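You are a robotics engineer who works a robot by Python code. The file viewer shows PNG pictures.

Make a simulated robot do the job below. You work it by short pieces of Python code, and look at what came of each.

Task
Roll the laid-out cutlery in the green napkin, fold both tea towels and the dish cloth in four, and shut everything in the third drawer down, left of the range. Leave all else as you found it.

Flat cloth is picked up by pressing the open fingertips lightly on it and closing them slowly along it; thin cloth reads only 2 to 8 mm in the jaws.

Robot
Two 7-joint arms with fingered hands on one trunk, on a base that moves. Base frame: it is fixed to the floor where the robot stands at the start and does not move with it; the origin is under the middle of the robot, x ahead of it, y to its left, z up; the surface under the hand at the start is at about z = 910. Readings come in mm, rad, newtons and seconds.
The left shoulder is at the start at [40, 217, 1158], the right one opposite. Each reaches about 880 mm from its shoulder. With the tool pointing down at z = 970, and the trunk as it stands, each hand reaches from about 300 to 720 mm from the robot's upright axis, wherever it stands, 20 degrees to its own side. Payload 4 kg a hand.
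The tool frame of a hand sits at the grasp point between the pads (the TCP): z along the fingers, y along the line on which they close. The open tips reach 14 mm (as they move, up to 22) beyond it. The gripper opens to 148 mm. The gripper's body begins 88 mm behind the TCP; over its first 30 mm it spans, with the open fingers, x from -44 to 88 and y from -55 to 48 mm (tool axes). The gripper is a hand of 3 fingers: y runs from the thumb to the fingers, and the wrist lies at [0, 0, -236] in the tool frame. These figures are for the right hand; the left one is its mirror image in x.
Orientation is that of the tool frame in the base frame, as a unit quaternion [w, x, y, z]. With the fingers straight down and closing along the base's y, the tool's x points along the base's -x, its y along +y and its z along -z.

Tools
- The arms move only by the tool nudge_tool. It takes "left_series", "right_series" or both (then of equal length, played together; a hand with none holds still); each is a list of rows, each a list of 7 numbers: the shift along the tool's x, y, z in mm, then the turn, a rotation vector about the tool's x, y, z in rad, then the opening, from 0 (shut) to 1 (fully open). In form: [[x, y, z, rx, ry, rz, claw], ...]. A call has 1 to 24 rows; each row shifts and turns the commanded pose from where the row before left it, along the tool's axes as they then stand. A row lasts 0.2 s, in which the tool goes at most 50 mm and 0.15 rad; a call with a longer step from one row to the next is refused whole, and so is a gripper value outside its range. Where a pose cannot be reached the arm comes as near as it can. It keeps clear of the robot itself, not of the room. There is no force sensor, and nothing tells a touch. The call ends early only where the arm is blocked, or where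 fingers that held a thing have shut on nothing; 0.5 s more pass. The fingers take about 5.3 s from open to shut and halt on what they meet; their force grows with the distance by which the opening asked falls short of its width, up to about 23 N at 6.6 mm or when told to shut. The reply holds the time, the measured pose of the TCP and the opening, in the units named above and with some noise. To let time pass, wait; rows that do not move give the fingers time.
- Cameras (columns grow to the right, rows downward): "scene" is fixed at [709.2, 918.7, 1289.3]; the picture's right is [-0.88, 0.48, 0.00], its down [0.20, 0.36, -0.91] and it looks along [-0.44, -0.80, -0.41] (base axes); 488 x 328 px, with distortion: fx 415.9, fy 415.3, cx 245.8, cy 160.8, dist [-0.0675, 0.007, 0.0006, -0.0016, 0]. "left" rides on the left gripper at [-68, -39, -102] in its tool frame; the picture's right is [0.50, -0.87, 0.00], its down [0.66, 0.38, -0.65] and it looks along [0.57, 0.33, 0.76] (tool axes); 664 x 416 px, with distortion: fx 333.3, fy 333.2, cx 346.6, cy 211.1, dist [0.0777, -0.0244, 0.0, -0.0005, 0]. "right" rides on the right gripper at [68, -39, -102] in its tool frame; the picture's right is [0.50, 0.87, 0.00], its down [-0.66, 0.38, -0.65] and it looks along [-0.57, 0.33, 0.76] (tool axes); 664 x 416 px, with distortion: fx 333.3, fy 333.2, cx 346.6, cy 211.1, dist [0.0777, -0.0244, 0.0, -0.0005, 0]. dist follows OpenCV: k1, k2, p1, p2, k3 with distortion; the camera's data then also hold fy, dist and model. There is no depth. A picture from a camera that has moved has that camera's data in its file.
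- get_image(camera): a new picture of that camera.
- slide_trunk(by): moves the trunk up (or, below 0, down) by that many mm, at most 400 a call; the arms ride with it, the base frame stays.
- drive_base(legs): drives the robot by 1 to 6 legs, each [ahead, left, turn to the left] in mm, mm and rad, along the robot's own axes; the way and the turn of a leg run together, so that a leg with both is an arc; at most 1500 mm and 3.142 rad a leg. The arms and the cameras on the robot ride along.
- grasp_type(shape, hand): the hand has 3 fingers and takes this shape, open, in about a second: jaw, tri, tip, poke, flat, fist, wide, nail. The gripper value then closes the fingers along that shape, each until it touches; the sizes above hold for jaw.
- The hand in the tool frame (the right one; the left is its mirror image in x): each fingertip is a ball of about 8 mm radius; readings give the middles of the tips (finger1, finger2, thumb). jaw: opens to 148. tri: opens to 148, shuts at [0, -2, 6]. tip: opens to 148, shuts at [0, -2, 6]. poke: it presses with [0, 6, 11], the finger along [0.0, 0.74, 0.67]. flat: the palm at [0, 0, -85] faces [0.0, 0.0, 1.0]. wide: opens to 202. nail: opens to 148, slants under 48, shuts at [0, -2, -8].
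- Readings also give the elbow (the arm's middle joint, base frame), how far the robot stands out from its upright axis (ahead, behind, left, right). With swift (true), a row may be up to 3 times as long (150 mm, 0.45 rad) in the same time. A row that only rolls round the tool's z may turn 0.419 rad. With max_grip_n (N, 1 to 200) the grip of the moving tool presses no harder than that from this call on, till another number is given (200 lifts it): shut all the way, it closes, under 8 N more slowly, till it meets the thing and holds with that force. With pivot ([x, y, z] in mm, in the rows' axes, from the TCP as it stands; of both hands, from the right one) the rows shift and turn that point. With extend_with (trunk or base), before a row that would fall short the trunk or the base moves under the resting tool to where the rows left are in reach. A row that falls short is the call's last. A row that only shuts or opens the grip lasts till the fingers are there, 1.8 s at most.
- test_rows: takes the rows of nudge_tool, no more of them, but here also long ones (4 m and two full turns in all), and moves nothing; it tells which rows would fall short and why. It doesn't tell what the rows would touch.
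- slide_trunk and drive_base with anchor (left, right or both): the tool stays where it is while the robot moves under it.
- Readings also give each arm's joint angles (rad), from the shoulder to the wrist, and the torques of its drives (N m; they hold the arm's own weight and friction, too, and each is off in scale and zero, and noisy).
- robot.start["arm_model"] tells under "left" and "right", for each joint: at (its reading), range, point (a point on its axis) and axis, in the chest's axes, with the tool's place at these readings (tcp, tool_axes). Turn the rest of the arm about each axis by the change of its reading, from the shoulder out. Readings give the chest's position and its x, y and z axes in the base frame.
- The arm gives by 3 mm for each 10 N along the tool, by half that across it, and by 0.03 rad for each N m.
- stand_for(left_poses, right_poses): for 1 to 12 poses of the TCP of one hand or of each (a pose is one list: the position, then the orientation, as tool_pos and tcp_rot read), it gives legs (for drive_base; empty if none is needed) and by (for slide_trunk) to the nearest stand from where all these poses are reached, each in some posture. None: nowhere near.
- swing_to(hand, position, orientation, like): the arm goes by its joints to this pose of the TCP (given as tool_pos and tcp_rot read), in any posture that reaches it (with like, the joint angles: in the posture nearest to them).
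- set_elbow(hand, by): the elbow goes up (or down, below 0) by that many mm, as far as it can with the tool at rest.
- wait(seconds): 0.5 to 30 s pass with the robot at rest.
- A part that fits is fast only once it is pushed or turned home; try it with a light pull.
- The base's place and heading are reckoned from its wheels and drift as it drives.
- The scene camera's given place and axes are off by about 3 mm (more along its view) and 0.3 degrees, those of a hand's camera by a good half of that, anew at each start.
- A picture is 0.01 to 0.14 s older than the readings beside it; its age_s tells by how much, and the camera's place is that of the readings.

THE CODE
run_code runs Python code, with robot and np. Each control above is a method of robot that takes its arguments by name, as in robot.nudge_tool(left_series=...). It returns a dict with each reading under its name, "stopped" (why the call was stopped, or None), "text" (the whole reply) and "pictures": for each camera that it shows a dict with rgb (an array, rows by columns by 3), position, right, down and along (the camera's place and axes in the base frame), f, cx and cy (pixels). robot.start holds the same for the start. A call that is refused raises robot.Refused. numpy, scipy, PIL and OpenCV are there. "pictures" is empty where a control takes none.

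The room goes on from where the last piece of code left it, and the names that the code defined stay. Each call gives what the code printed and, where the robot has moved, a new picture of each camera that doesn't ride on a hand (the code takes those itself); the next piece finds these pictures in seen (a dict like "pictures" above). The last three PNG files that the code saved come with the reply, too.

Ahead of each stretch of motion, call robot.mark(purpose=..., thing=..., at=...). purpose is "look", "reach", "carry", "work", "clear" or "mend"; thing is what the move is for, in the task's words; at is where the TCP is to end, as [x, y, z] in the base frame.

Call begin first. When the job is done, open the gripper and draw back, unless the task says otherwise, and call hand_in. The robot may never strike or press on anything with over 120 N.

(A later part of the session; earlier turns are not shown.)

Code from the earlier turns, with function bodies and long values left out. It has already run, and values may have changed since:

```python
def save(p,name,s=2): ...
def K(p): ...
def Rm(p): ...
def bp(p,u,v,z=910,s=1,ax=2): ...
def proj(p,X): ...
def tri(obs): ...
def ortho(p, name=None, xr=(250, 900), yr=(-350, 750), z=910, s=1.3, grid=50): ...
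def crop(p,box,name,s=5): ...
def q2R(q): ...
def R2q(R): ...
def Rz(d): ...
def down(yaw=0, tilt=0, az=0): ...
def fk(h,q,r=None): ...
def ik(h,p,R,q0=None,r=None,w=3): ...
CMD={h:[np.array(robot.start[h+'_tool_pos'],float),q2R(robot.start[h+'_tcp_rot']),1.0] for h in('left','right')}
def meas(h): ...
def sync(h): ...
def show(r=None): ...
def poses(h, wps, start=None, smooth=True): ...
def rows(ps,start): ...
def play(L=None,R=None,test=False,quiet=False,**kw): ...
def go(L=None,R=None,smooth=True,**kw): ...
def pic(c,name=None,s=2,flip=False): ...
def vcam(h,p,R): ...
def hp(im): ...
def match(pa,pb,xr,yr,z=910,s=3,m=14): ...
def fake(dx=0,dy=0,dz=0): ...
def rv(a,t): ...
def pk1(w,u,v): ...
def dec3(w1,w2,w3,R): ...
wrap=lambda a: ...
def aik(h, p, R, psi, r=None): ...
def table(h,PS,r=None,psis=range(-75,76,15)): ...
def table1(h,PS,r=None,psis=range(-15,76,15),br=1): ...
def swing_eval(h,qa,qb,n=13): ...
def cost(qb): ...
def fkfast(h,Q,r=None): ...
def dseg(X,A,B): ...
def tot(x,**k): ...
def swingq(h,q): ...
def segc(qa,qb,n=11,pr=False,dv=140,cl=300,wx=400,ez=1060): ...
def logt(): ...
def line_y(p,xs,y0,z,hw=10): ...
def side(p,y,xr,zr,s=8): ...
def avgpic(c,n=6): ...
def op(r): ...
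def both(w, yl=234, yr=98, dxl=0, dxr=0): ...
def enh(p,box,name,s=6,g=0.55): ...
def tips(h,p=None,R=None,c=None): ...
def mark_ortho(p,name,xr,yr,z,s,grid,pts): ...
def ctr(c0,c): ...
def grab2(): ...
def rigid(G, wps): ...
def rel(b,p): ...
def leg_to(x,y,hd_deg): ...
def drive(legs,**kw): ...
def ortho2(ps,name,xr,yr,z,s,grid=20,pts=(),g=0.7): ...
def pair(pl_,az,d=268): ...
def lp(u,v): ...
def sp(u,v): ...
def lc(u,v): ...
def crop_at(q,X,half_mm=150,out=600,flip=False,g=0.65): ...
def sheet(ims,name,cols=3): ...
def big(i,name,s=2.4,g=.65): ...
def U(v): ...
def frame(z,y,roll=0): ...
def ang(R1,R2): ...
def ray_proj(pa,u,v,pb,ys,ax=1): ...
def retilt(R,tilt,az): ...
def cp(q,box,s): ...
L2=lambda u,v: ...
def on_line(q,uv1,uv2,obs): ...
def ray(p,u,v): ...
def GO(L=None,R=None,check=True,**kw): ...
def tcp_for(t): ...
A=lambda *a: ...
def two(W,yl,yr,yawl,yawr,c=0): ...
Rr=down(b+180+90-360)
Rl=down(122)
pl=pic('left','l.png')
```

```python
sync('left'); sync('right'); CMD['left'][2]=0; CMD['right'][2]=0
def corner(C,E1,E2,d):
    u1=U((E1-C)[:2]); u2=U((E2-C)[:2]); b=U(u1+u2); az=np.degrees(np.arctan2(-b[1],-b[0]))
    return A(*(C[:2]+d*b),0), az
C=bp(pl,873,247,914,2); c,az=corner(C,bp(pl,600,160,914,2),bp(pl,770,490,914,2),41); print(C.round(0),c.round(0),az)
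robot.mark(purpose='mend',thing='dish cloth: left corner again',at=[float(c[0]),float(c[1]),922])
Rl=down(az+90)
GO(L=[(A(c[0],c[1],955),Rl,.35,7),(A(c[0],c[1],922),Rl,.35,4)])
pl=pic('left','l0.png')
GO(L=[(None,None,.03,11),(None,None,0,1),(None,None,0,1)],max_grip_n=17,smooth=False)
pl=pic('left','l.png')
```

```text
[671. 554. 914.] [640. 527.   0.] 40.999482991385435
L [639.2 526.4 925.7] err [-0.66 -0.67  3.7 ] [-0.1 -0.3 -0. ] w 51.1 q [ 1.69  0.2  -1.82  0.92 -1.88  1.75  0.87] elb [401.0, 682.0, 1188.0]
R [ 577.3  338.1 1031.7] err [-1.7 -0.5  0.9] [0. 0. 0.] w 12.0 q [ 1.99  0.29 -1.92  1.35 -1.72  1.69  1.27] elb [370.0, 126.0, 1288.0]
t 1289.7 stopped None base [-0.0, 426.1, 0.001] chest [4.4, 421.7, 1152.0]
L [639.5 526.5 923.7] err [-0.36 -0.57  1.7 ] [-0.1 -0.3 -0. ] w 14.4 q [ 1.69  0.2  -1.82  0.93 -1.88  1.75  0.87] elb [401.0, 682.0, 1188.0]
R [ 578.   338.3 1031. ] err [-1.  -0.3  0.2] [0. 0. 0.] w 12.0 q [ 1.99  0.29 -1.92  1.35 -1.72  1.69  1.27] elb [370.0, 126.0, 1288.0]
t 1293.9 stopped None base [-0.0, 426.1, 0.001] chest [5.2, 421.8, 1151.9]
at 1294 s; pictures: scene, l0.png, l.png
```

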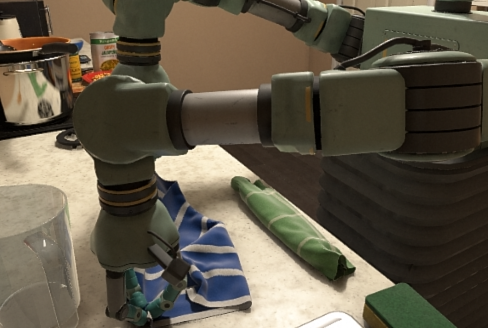

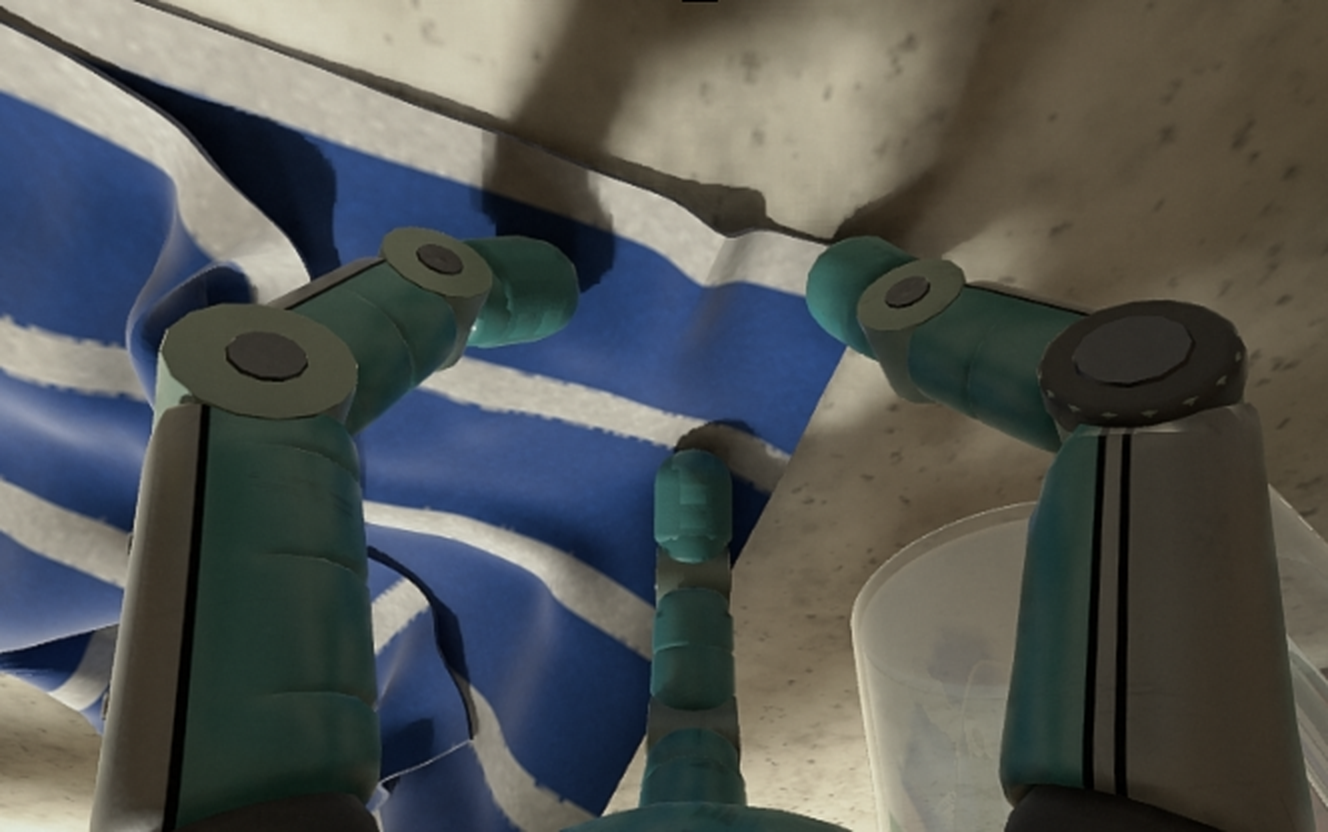

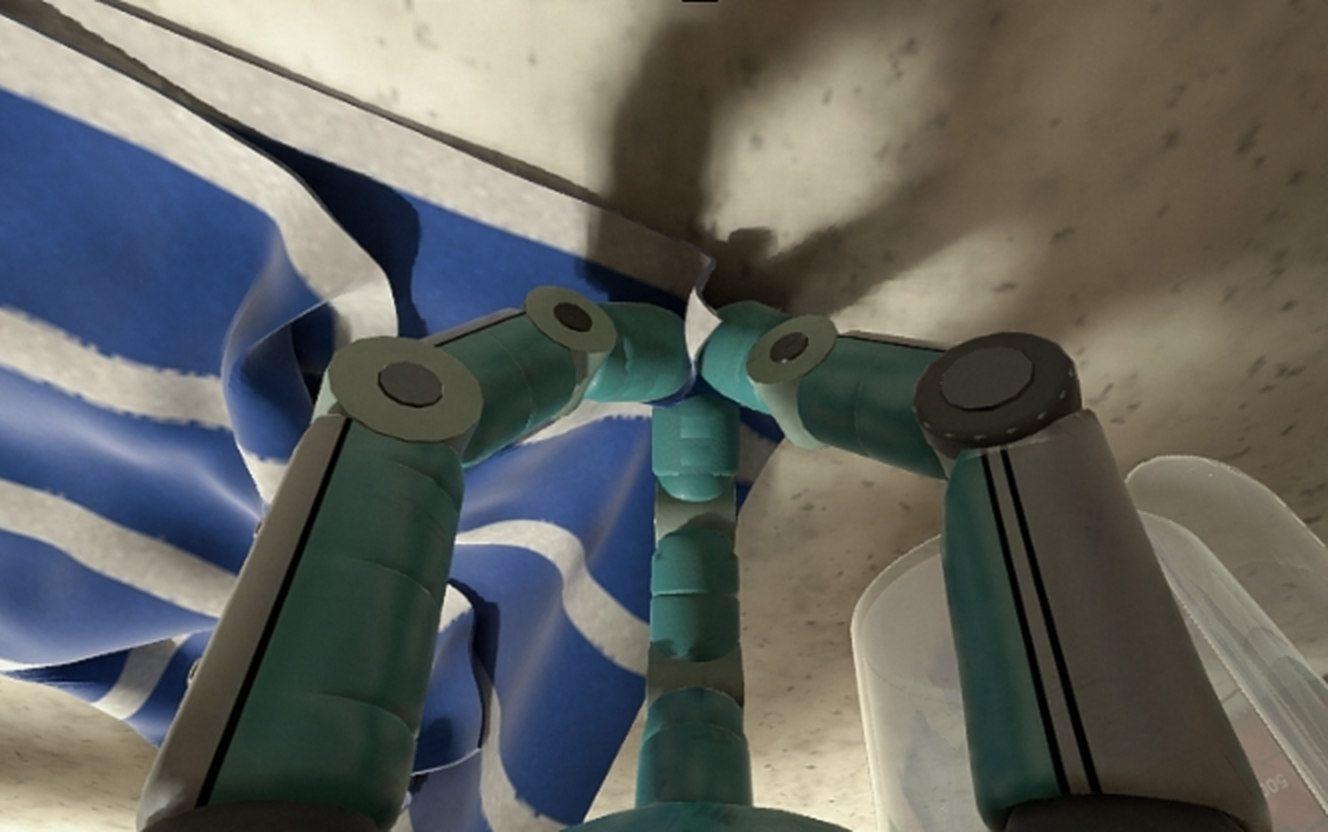

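```python
robot.mark(purpose='work',thing='dish cloth: lift and spread',at=[640,568,1215])
GO(L=[(A(625,535,960),down(132),0,3),(A(595,558,1030),down(135,5,0),0,4),(A(575,566,1110),down(135,15,0),0,4),(A(590,568,1200),down(135,26,0),0,5),(A(640,568,1215),down(135,30,0),0,4)],
   R=[(A(579,339,1031),down(44,5,0),0,3),(A(578,339,1045),down(45,6,0),0,4),(A(575,339,1110),down(45,15,0),0,4),(A(590,339,1200),down(45,26,0),0,5),(A(640,339,1215),down(45,30,0),0,4)],max_grip_n=20)
p=pic('scene','s.png'); pl=pic('left','l.png'); pr=pic('right','r.png')
```

```text
L [ 639.2  567.8 1214.9] err [-0.8 -0.2 -0.1] [ 0.1 -0.3 -0.2] w 13.0 q [ 2.17  0.42 -1.72  1.31 -2.03  1.77  1.11] elb [328.0, 761.0, 1343.0]
R [ 639.   338.8 1215.9] err [-1.  -0.2  0.9] [ 0.1 -0.1 -0.2] w 12.0 q [ 2.24  0.26 -1.87  1.23 -1.85  1.64  1.22] elb [327.0, 138.0, 1369.0]
t 1298.5 stopped None base [-0.0, 426.0, 0.001] chest [4.9, 422.2, 1151.9]
at 1301 s; pictures: scene, s.png, l.png, r.png
```

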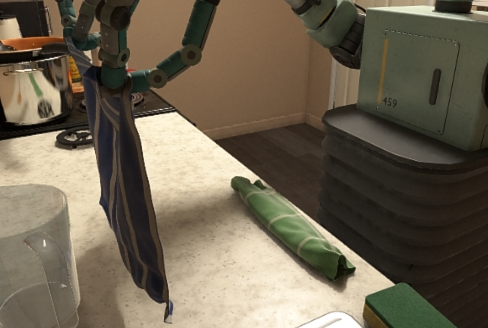

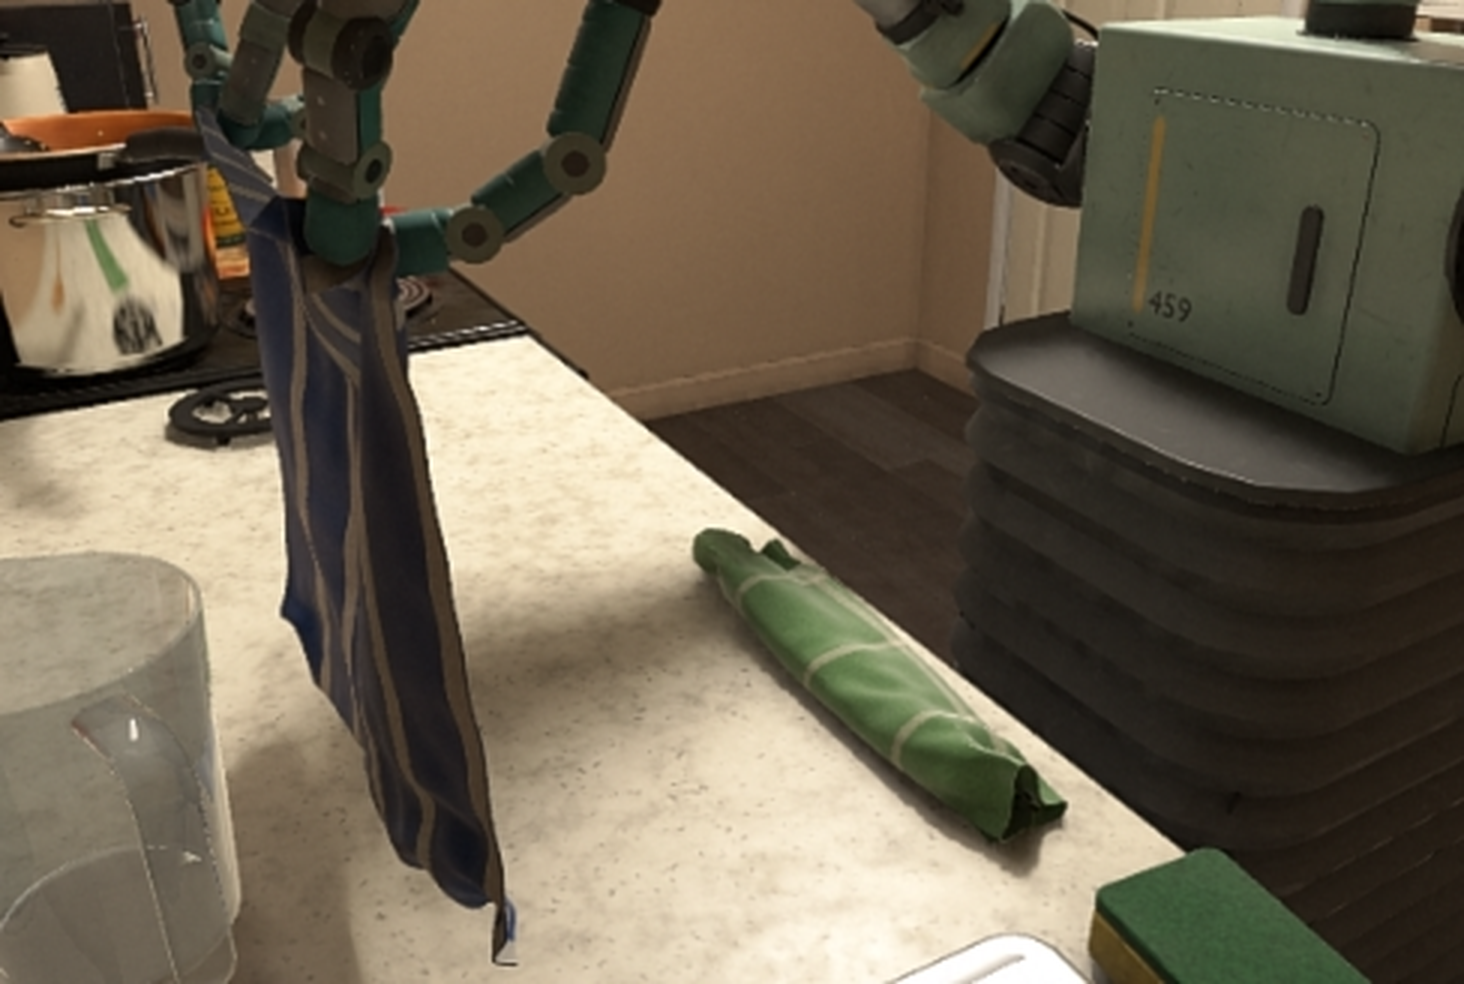

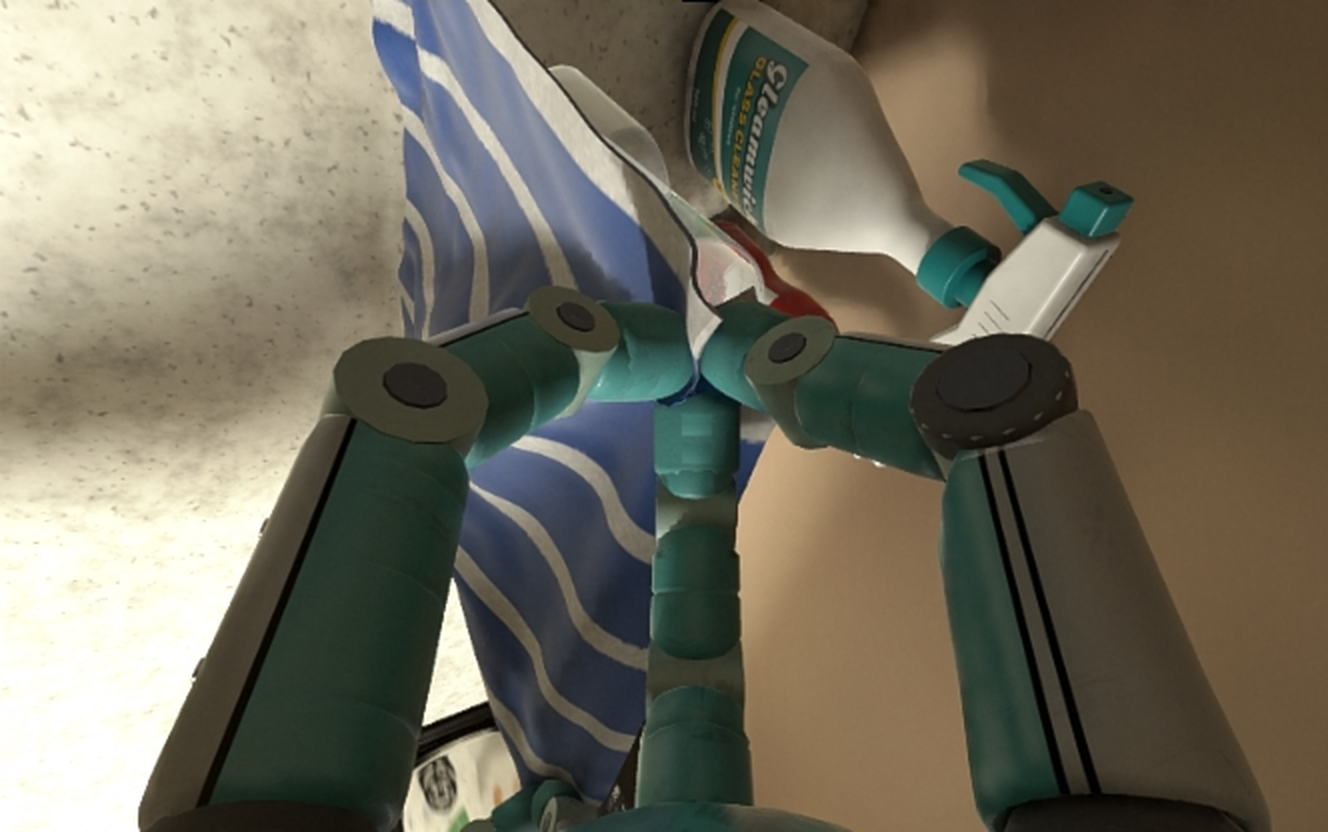

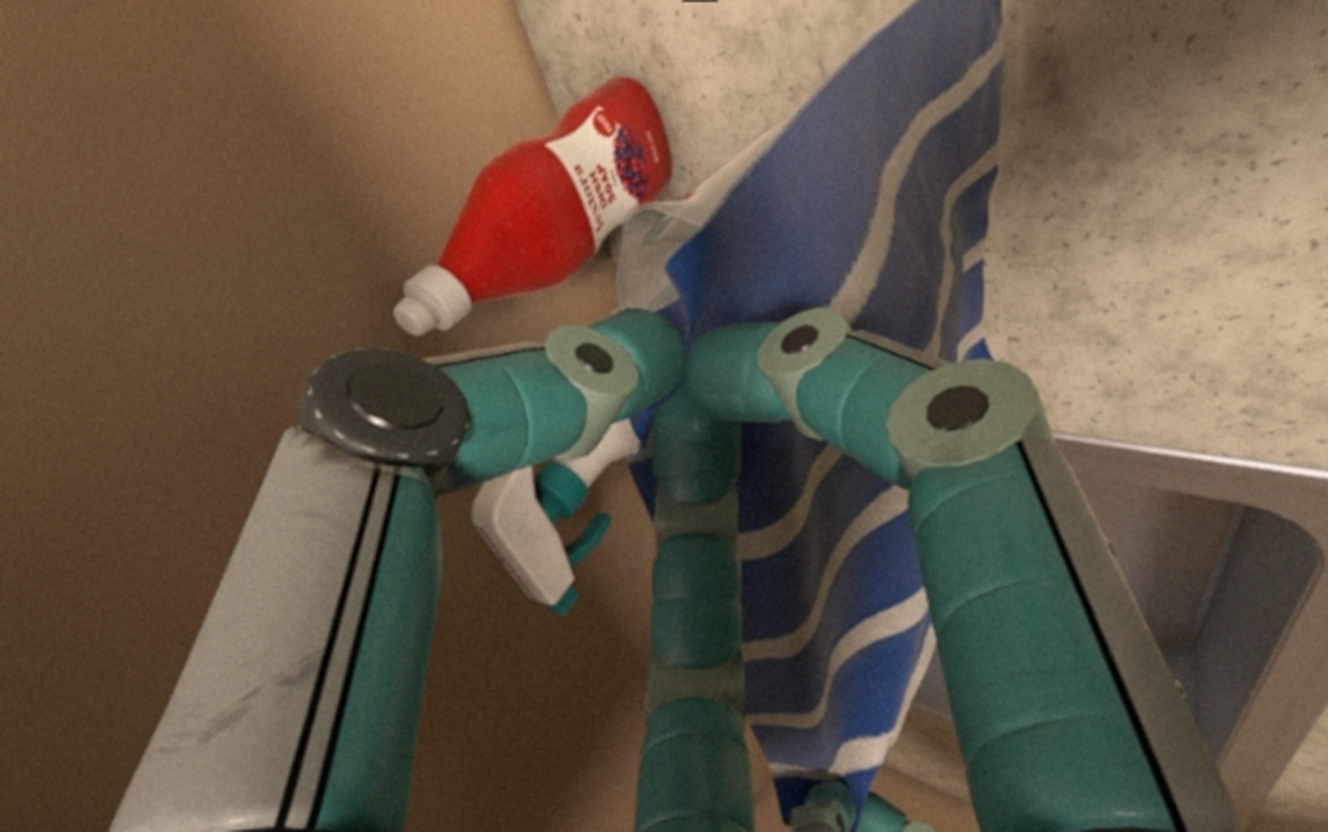

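```python
robot.mark(purpose='work',thing='dish cloth: lay the lower half',at=[460,568,1065])
GO(**two([(660,1196,30,2),(632,1168,28,3),(550,1112,18,5),(465,1062,6,5)],568,338,135,45),max_grip_n=20)
p=pic('scene','s.png'); pl=pic('left','l.png'); pr=pic('right','r.png')
```

```text
L [ 464.4  568.1 1061.9] err [-0.6  0.1 -0.1] [-0.1 -0.3 -0. ] w 13.0 q [ 2.01  0.62 -1.69  1.92 -1.9   1.89  1.46] elb [326.0, 826.0, 1284.0]
R [ 464.2  338.  1062. ] err [-0.8  0.   0. ] [ 0.1 -0.3 -0. ] w 12.0 q [ 2.1   0.44 -1.81  1.85 -1.74  1.7   1.6 ] elb [338.0, 75.0, 1320.0]
t 1305.2 stopped None base [-0.0, 426.0, 0.001] chest [4.2, 422.3, 1151.9]
at 1307 s; pictures: scene, s.png, l.png, r.png
```

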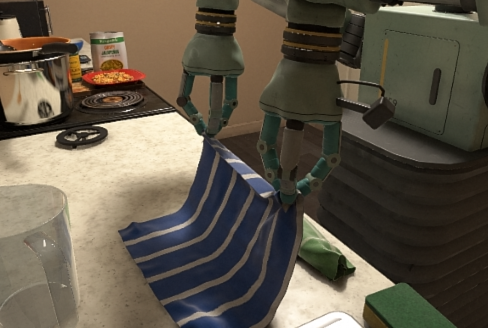

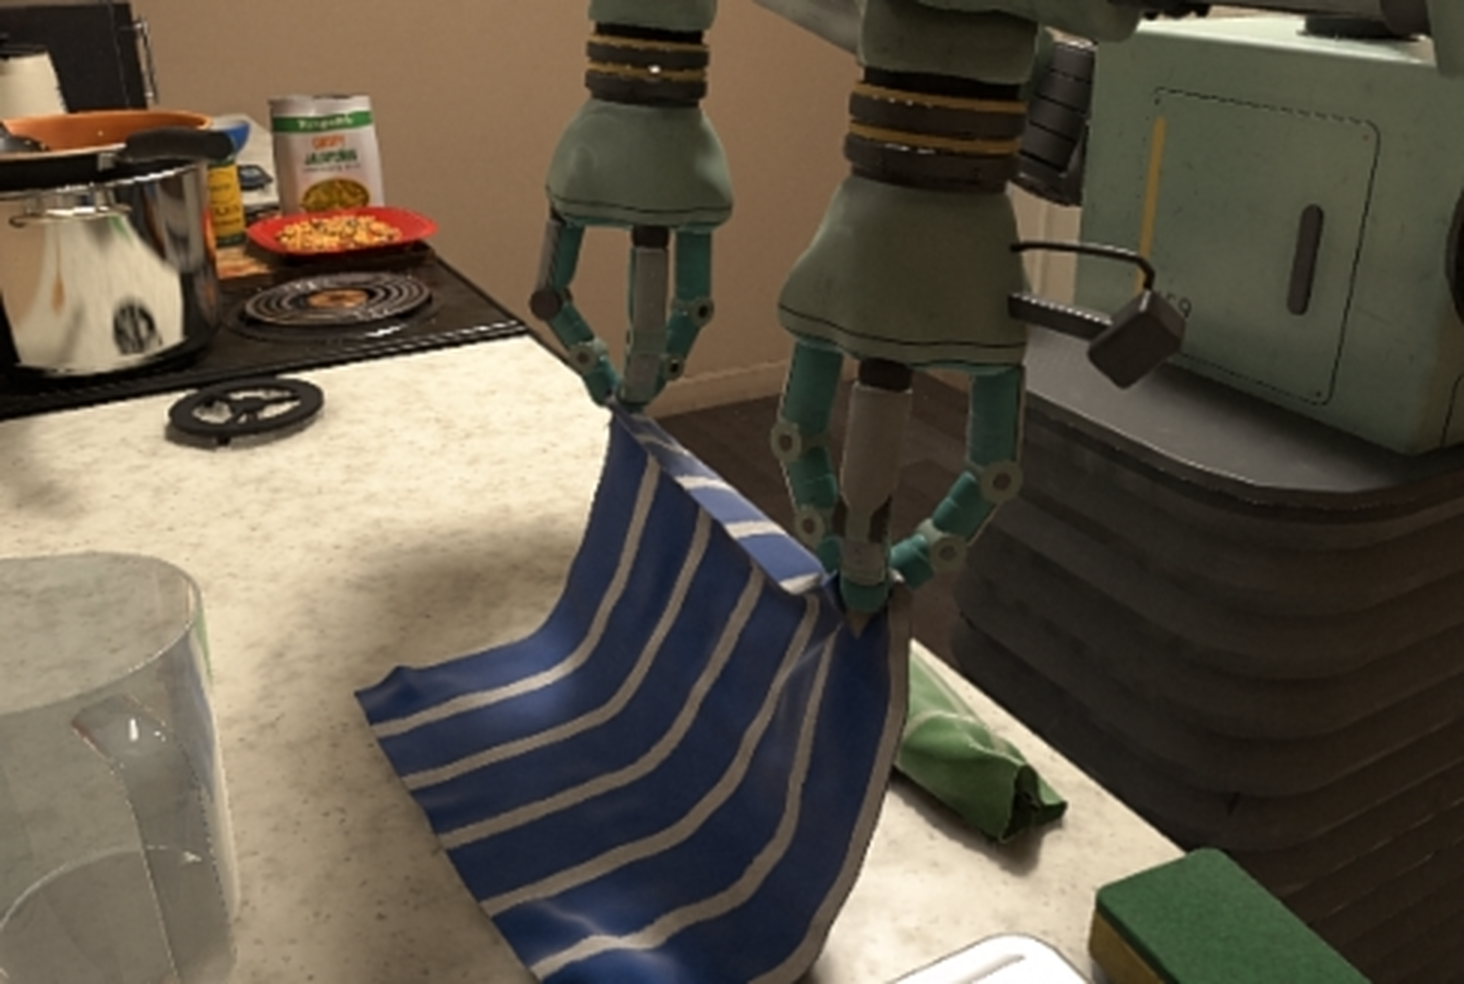

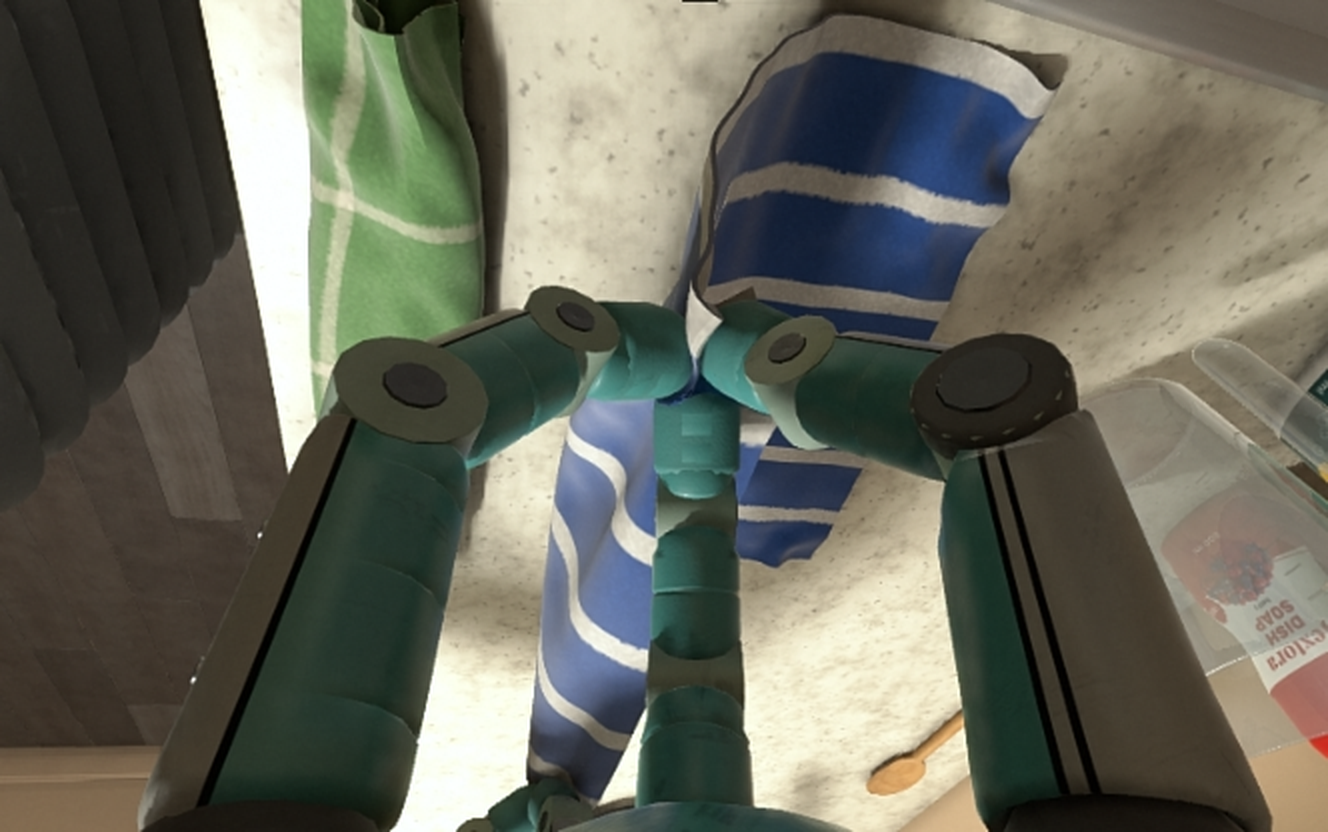

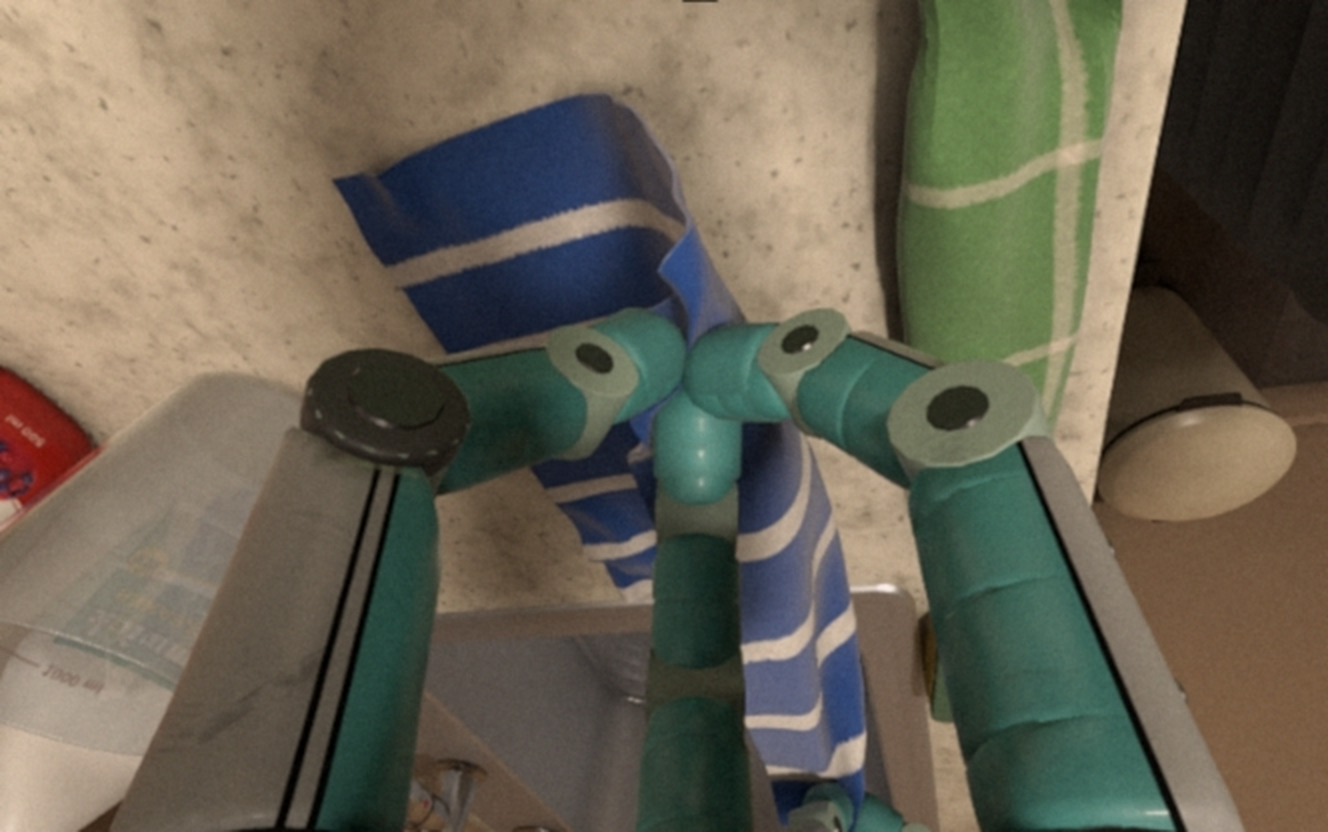

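```python
BR=bp(pr,334,180,914,2); BL=bp(pl,1054,92,921,2); print(BR.round(0),BL.round(0),bp(pl,1000,215,915,2).round(0),bp(pl,945,320,914,2).round(0), bp(pl,840,15,914,2).round(0), bp(pr,595,95,914,2).round(0))
ortho2([pr,pl],'o.png',(440,680),(300,640),914,2.6)
```

```text
[625. 327. 914.] [601. 609. 921.] [613. 563. 915.] [618. 512. 914.] [519. 613. 914.] [511. 320. 914.]
at 1307 s; pictures: o.png
```

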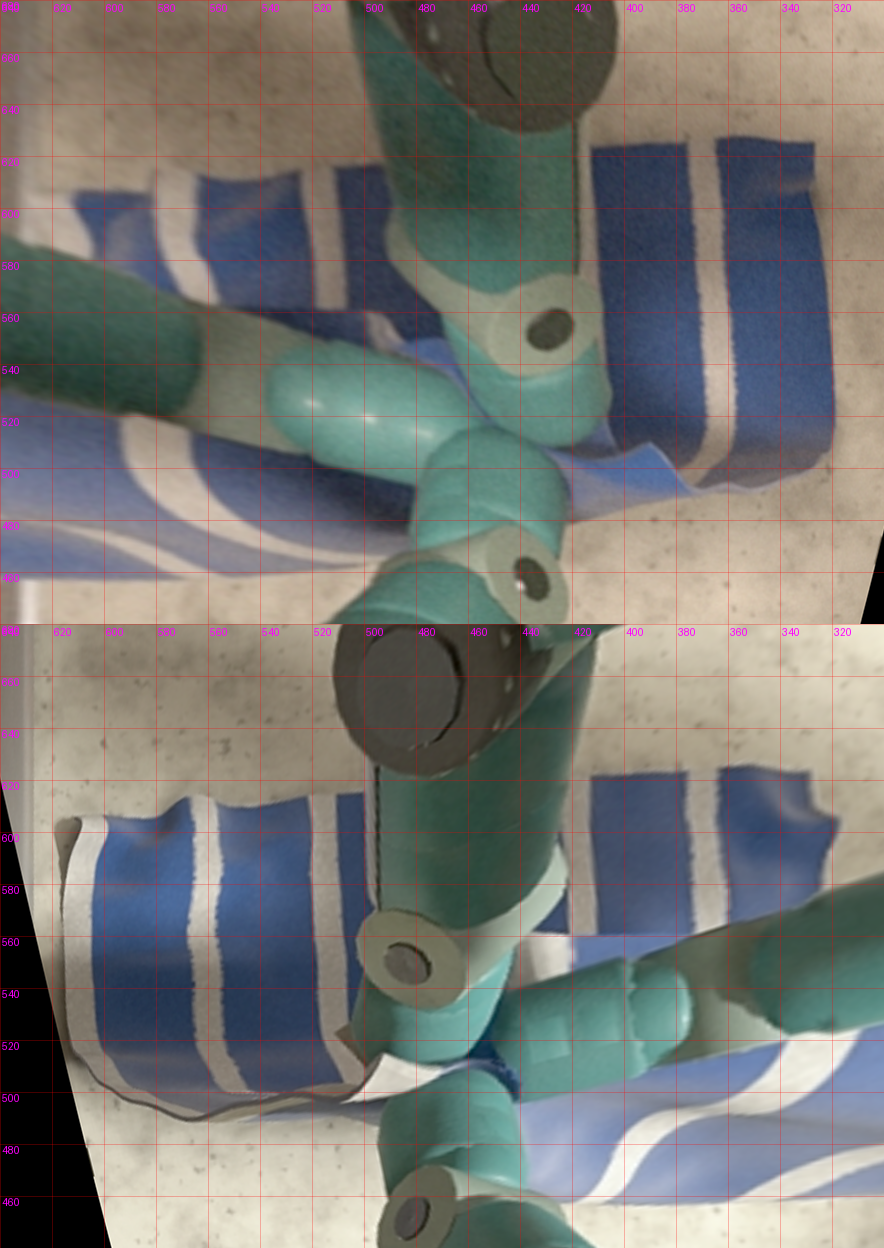

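```python
robot.mark(purpose='work',thing='dish cloth: first fold',at=[581,586,935])
Rl=down(138); Rr=down(48)
GO(L=[(A(466,574,1025),Rl,0,3),(A(505,580,990),Rl,0,3),(A(552,585,963),Rl,0,3),(A(576,586,950),Rl,0,2)],
   R=[(A(478,343,1027),Rr,0,3),(A(521,348,992),Rr,0,3),(A(571,352,963),Rr,0,3),(A(596,353,950),Rr,0,2)],max_grip_n=20)
p=pic('scene','s.png'); pl=pic('left','l.png'); pr=pic('right','r.png')
```

```text
L [575.4 586.6 949.6] err [-0.6  0.6 -0.4] [-0.3  0.1  0.1] w 13.0 q [ 1.77  0.49 -1.8   1.4  -1.92  1.76  1.18] elb [371.0, 783.0, 1212.0]
R [595.6 353.6 949.4] err [-0.4  0.6 -0.6] [-0.1 -0.   0. ] w 11.8 q [ 1.82  0.2  -1.94  1.18 -1.72  1.65  1.13] elb [393.0, 158.0, 1231.0]
t 1309.5 stopped None base [-0.0, 426.0, 0.001] chest [5.9, 422.5, 1151.9]
at 1310 s; pictures: scene, s.png, l.png, r.png
```

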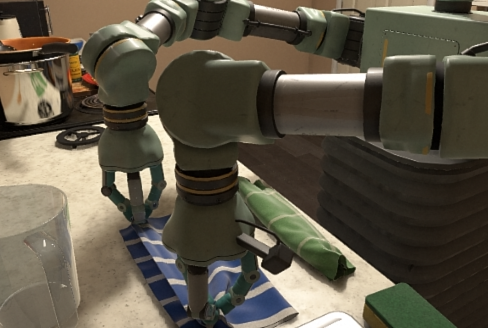

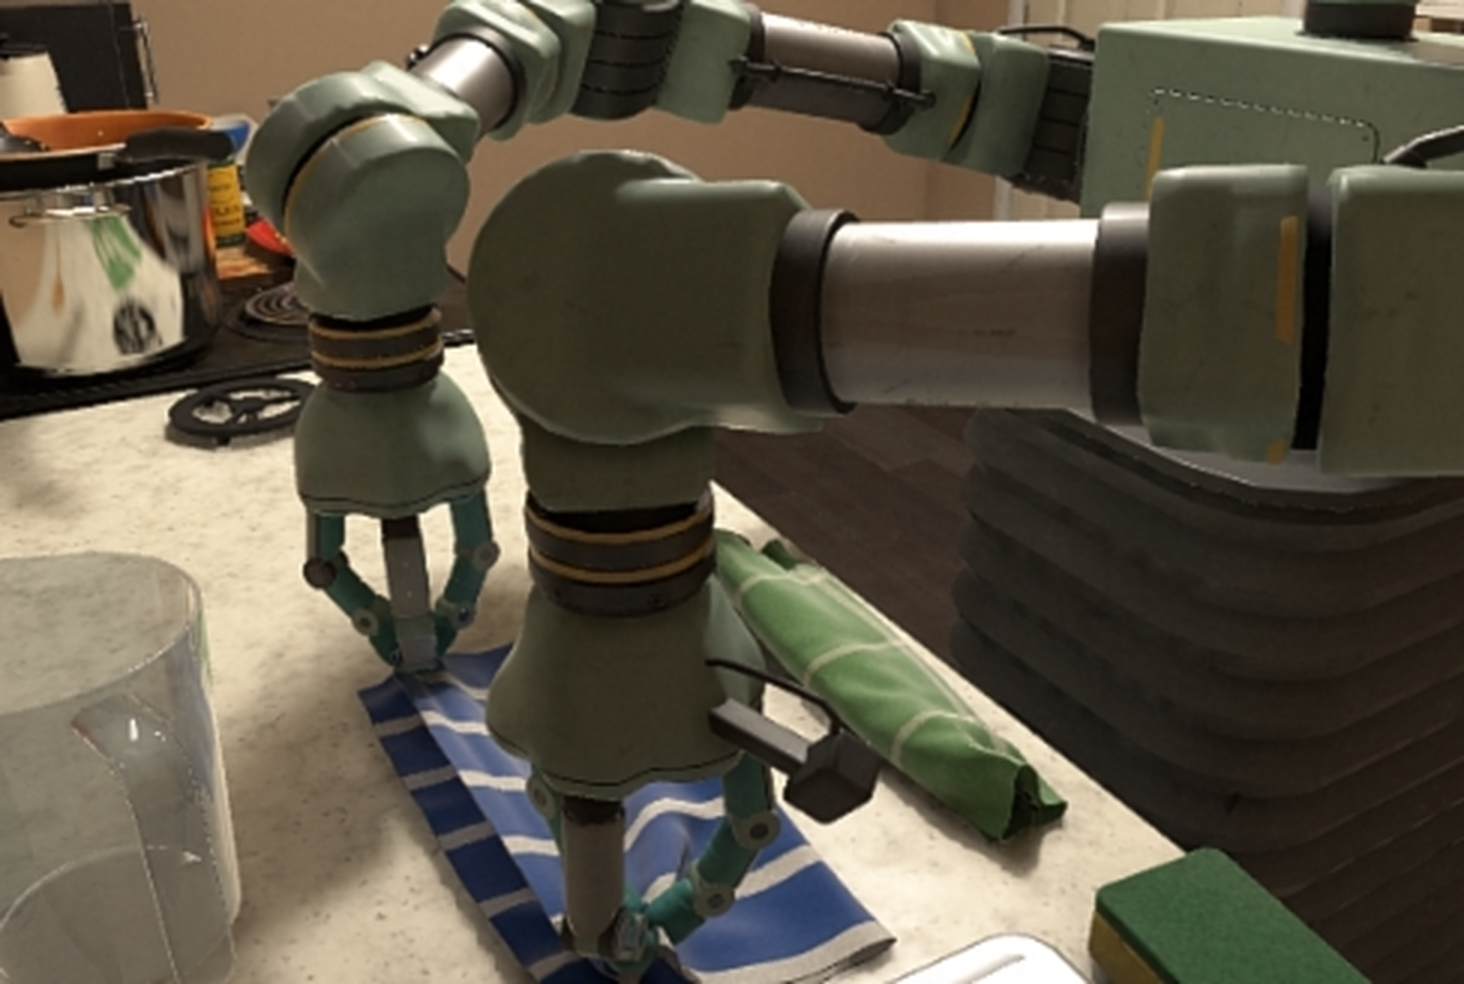

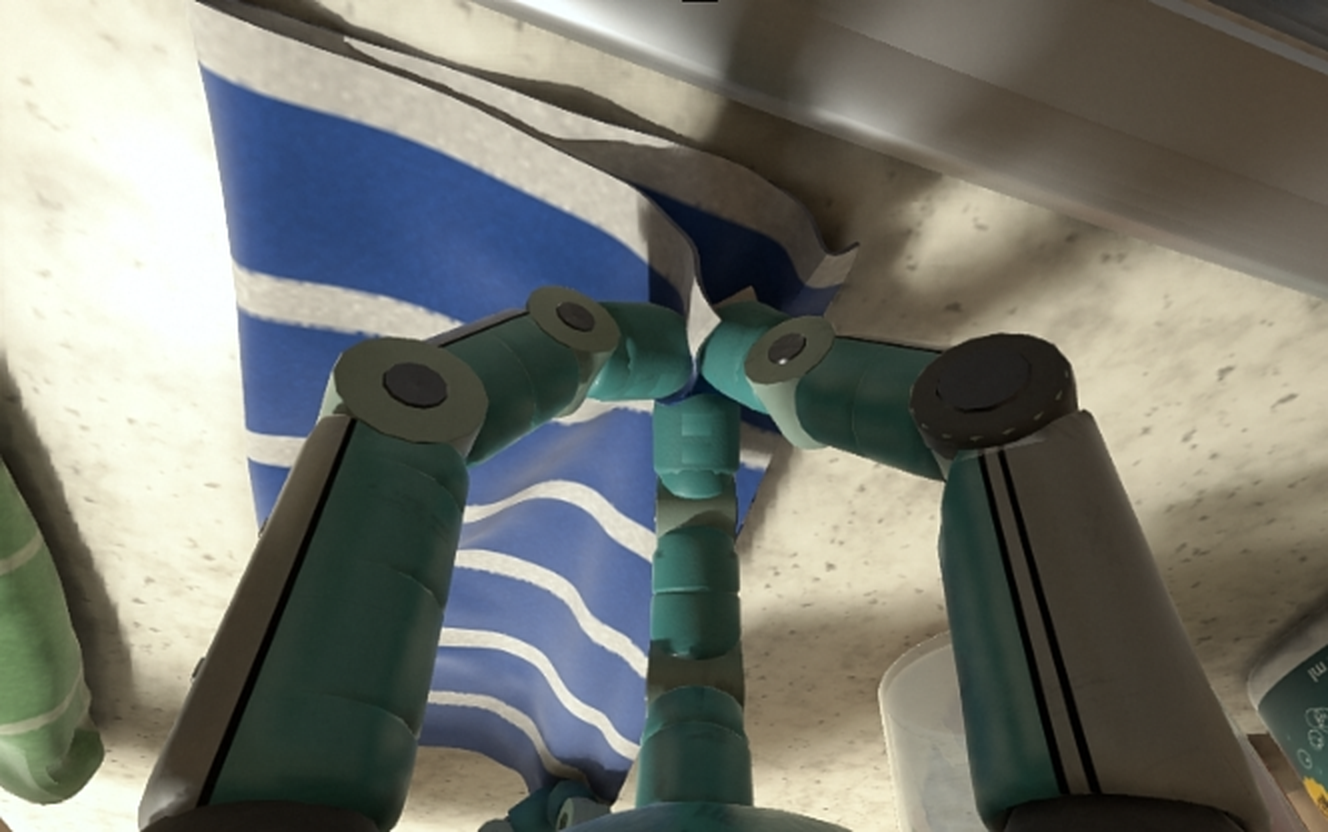

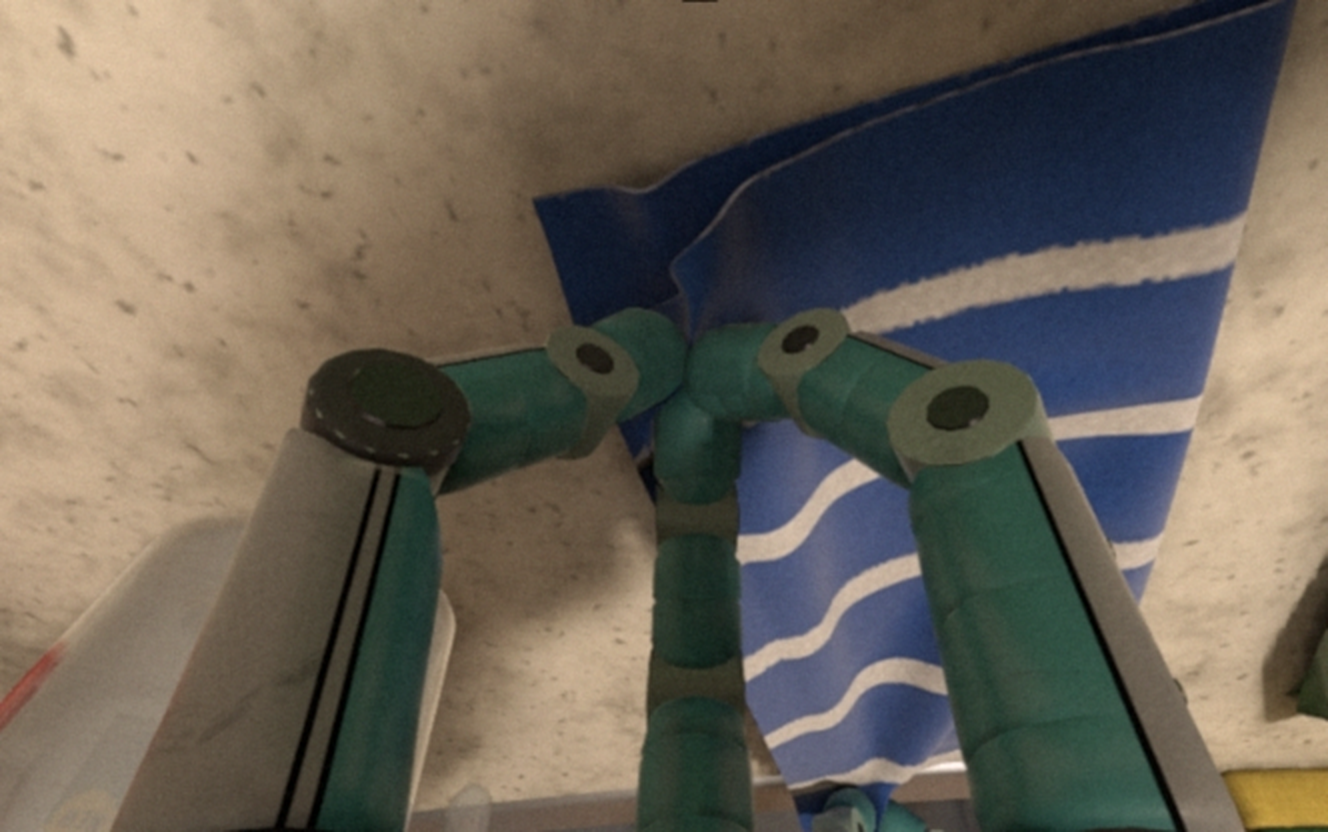

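```python
print(bp(pr,532,199,914,2).round(0), bp(pl,858,243,921,2).round(0), bp(pl,195,3,917,2).round(0))
GO(L=[(A(581,587,943),Rl,0,2),(A(580,587,934),Rl,0,2)],R=[(A(601,353,943),Rr,0,2),(A(600,353,933),Rr,0,2)],max_grip_n=20)
robot.mark(purpose='clear',thing='dish cloth',at=[575,590,1010])
GO(L=[(None,None,.32,7)],R=[(None,None,.28,7)],smooth=False)
GO(L=[(A(581,588,965),Rl,.32,3),(A(560,590,1015),down(120),.32,3)],R=[(A(601,352,962),Rr,.3,3),(A(565,335,1010),down(60),.36,3)])
p=pic('scene','s.png'); pl=pic('left','l.png'); pr=pic('right','r.png')
```

```text
[624. 326. 914.] [604. 611. 921.] [479. 613. 917.]
L [579.5 587.3 934. ] err [-0.5  0.3  0. ] [-0.4  0.   0.1] w 13.0 q [ 1.74  0.48 -1.8   1.38 -1.93  1.74  1.18] elb [373.0, 781.0, 1202.0]
R [599.  353.8 932.9] err [-1.   0.8 -0.1] [-0.1 -0.2  0. ] w 11.8 q [ 1.79  0.2  -1.94  1.16 -1.73  1.62  1.13] elb [396.0, 160.0, 1220.0]
t 1311.0 stopped None base [-0.0, 426.0, 0.001] chest [5.4, 422.4, 1151.9]
L [579.6 588.2 933.8] err [-0.4  1.2 -0.2] [-0.1 -0.1  0.1] w 47.5 q [ 1.74  0.48 -1.8   1.38 -1.93  1.74  1.18] elb [373.0, 781.0, 1202.0]
R [599.8 352.7 933.6] err [-0.2 -0.3  0.6] [-0.2 -0.2 -0.1] w 39.8 q [ 1.79  0.2  -1.94  1.16 -1.73  1.63  1.13] elb [396.0, 160.0, 1220.0]
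t 1314.2 stopped None base [-0.0, 426.0, 0.001] chest [5.4, 422.5, 1151.9]
L [ 559.  591. 1015.] err [-1.  1.  0.] [-0.  -0.3 -0. ] w 47.5 q [ 1.91  0.51 -1.82  1.45 -1.86  1.85  0.84] elb [356.0, 790.0, 1256.0]
R [ 564.3  334.3 1010.5] err [-0.7 -0.7  0.5] [ 0.1 -0.1  0. ] w 51.6 q [ 1.95  0.3  -1.93  1.34 -1.69  1.72  0.95] elb [374.0, 124.0, 1275.0]
t 1316.0 stopped None base [-0.0, 426.0, 0.001] chest [4.6, 422.2, 1151.9]
at 1316 s; pictures: scene, s.png, l.png, r.png
```

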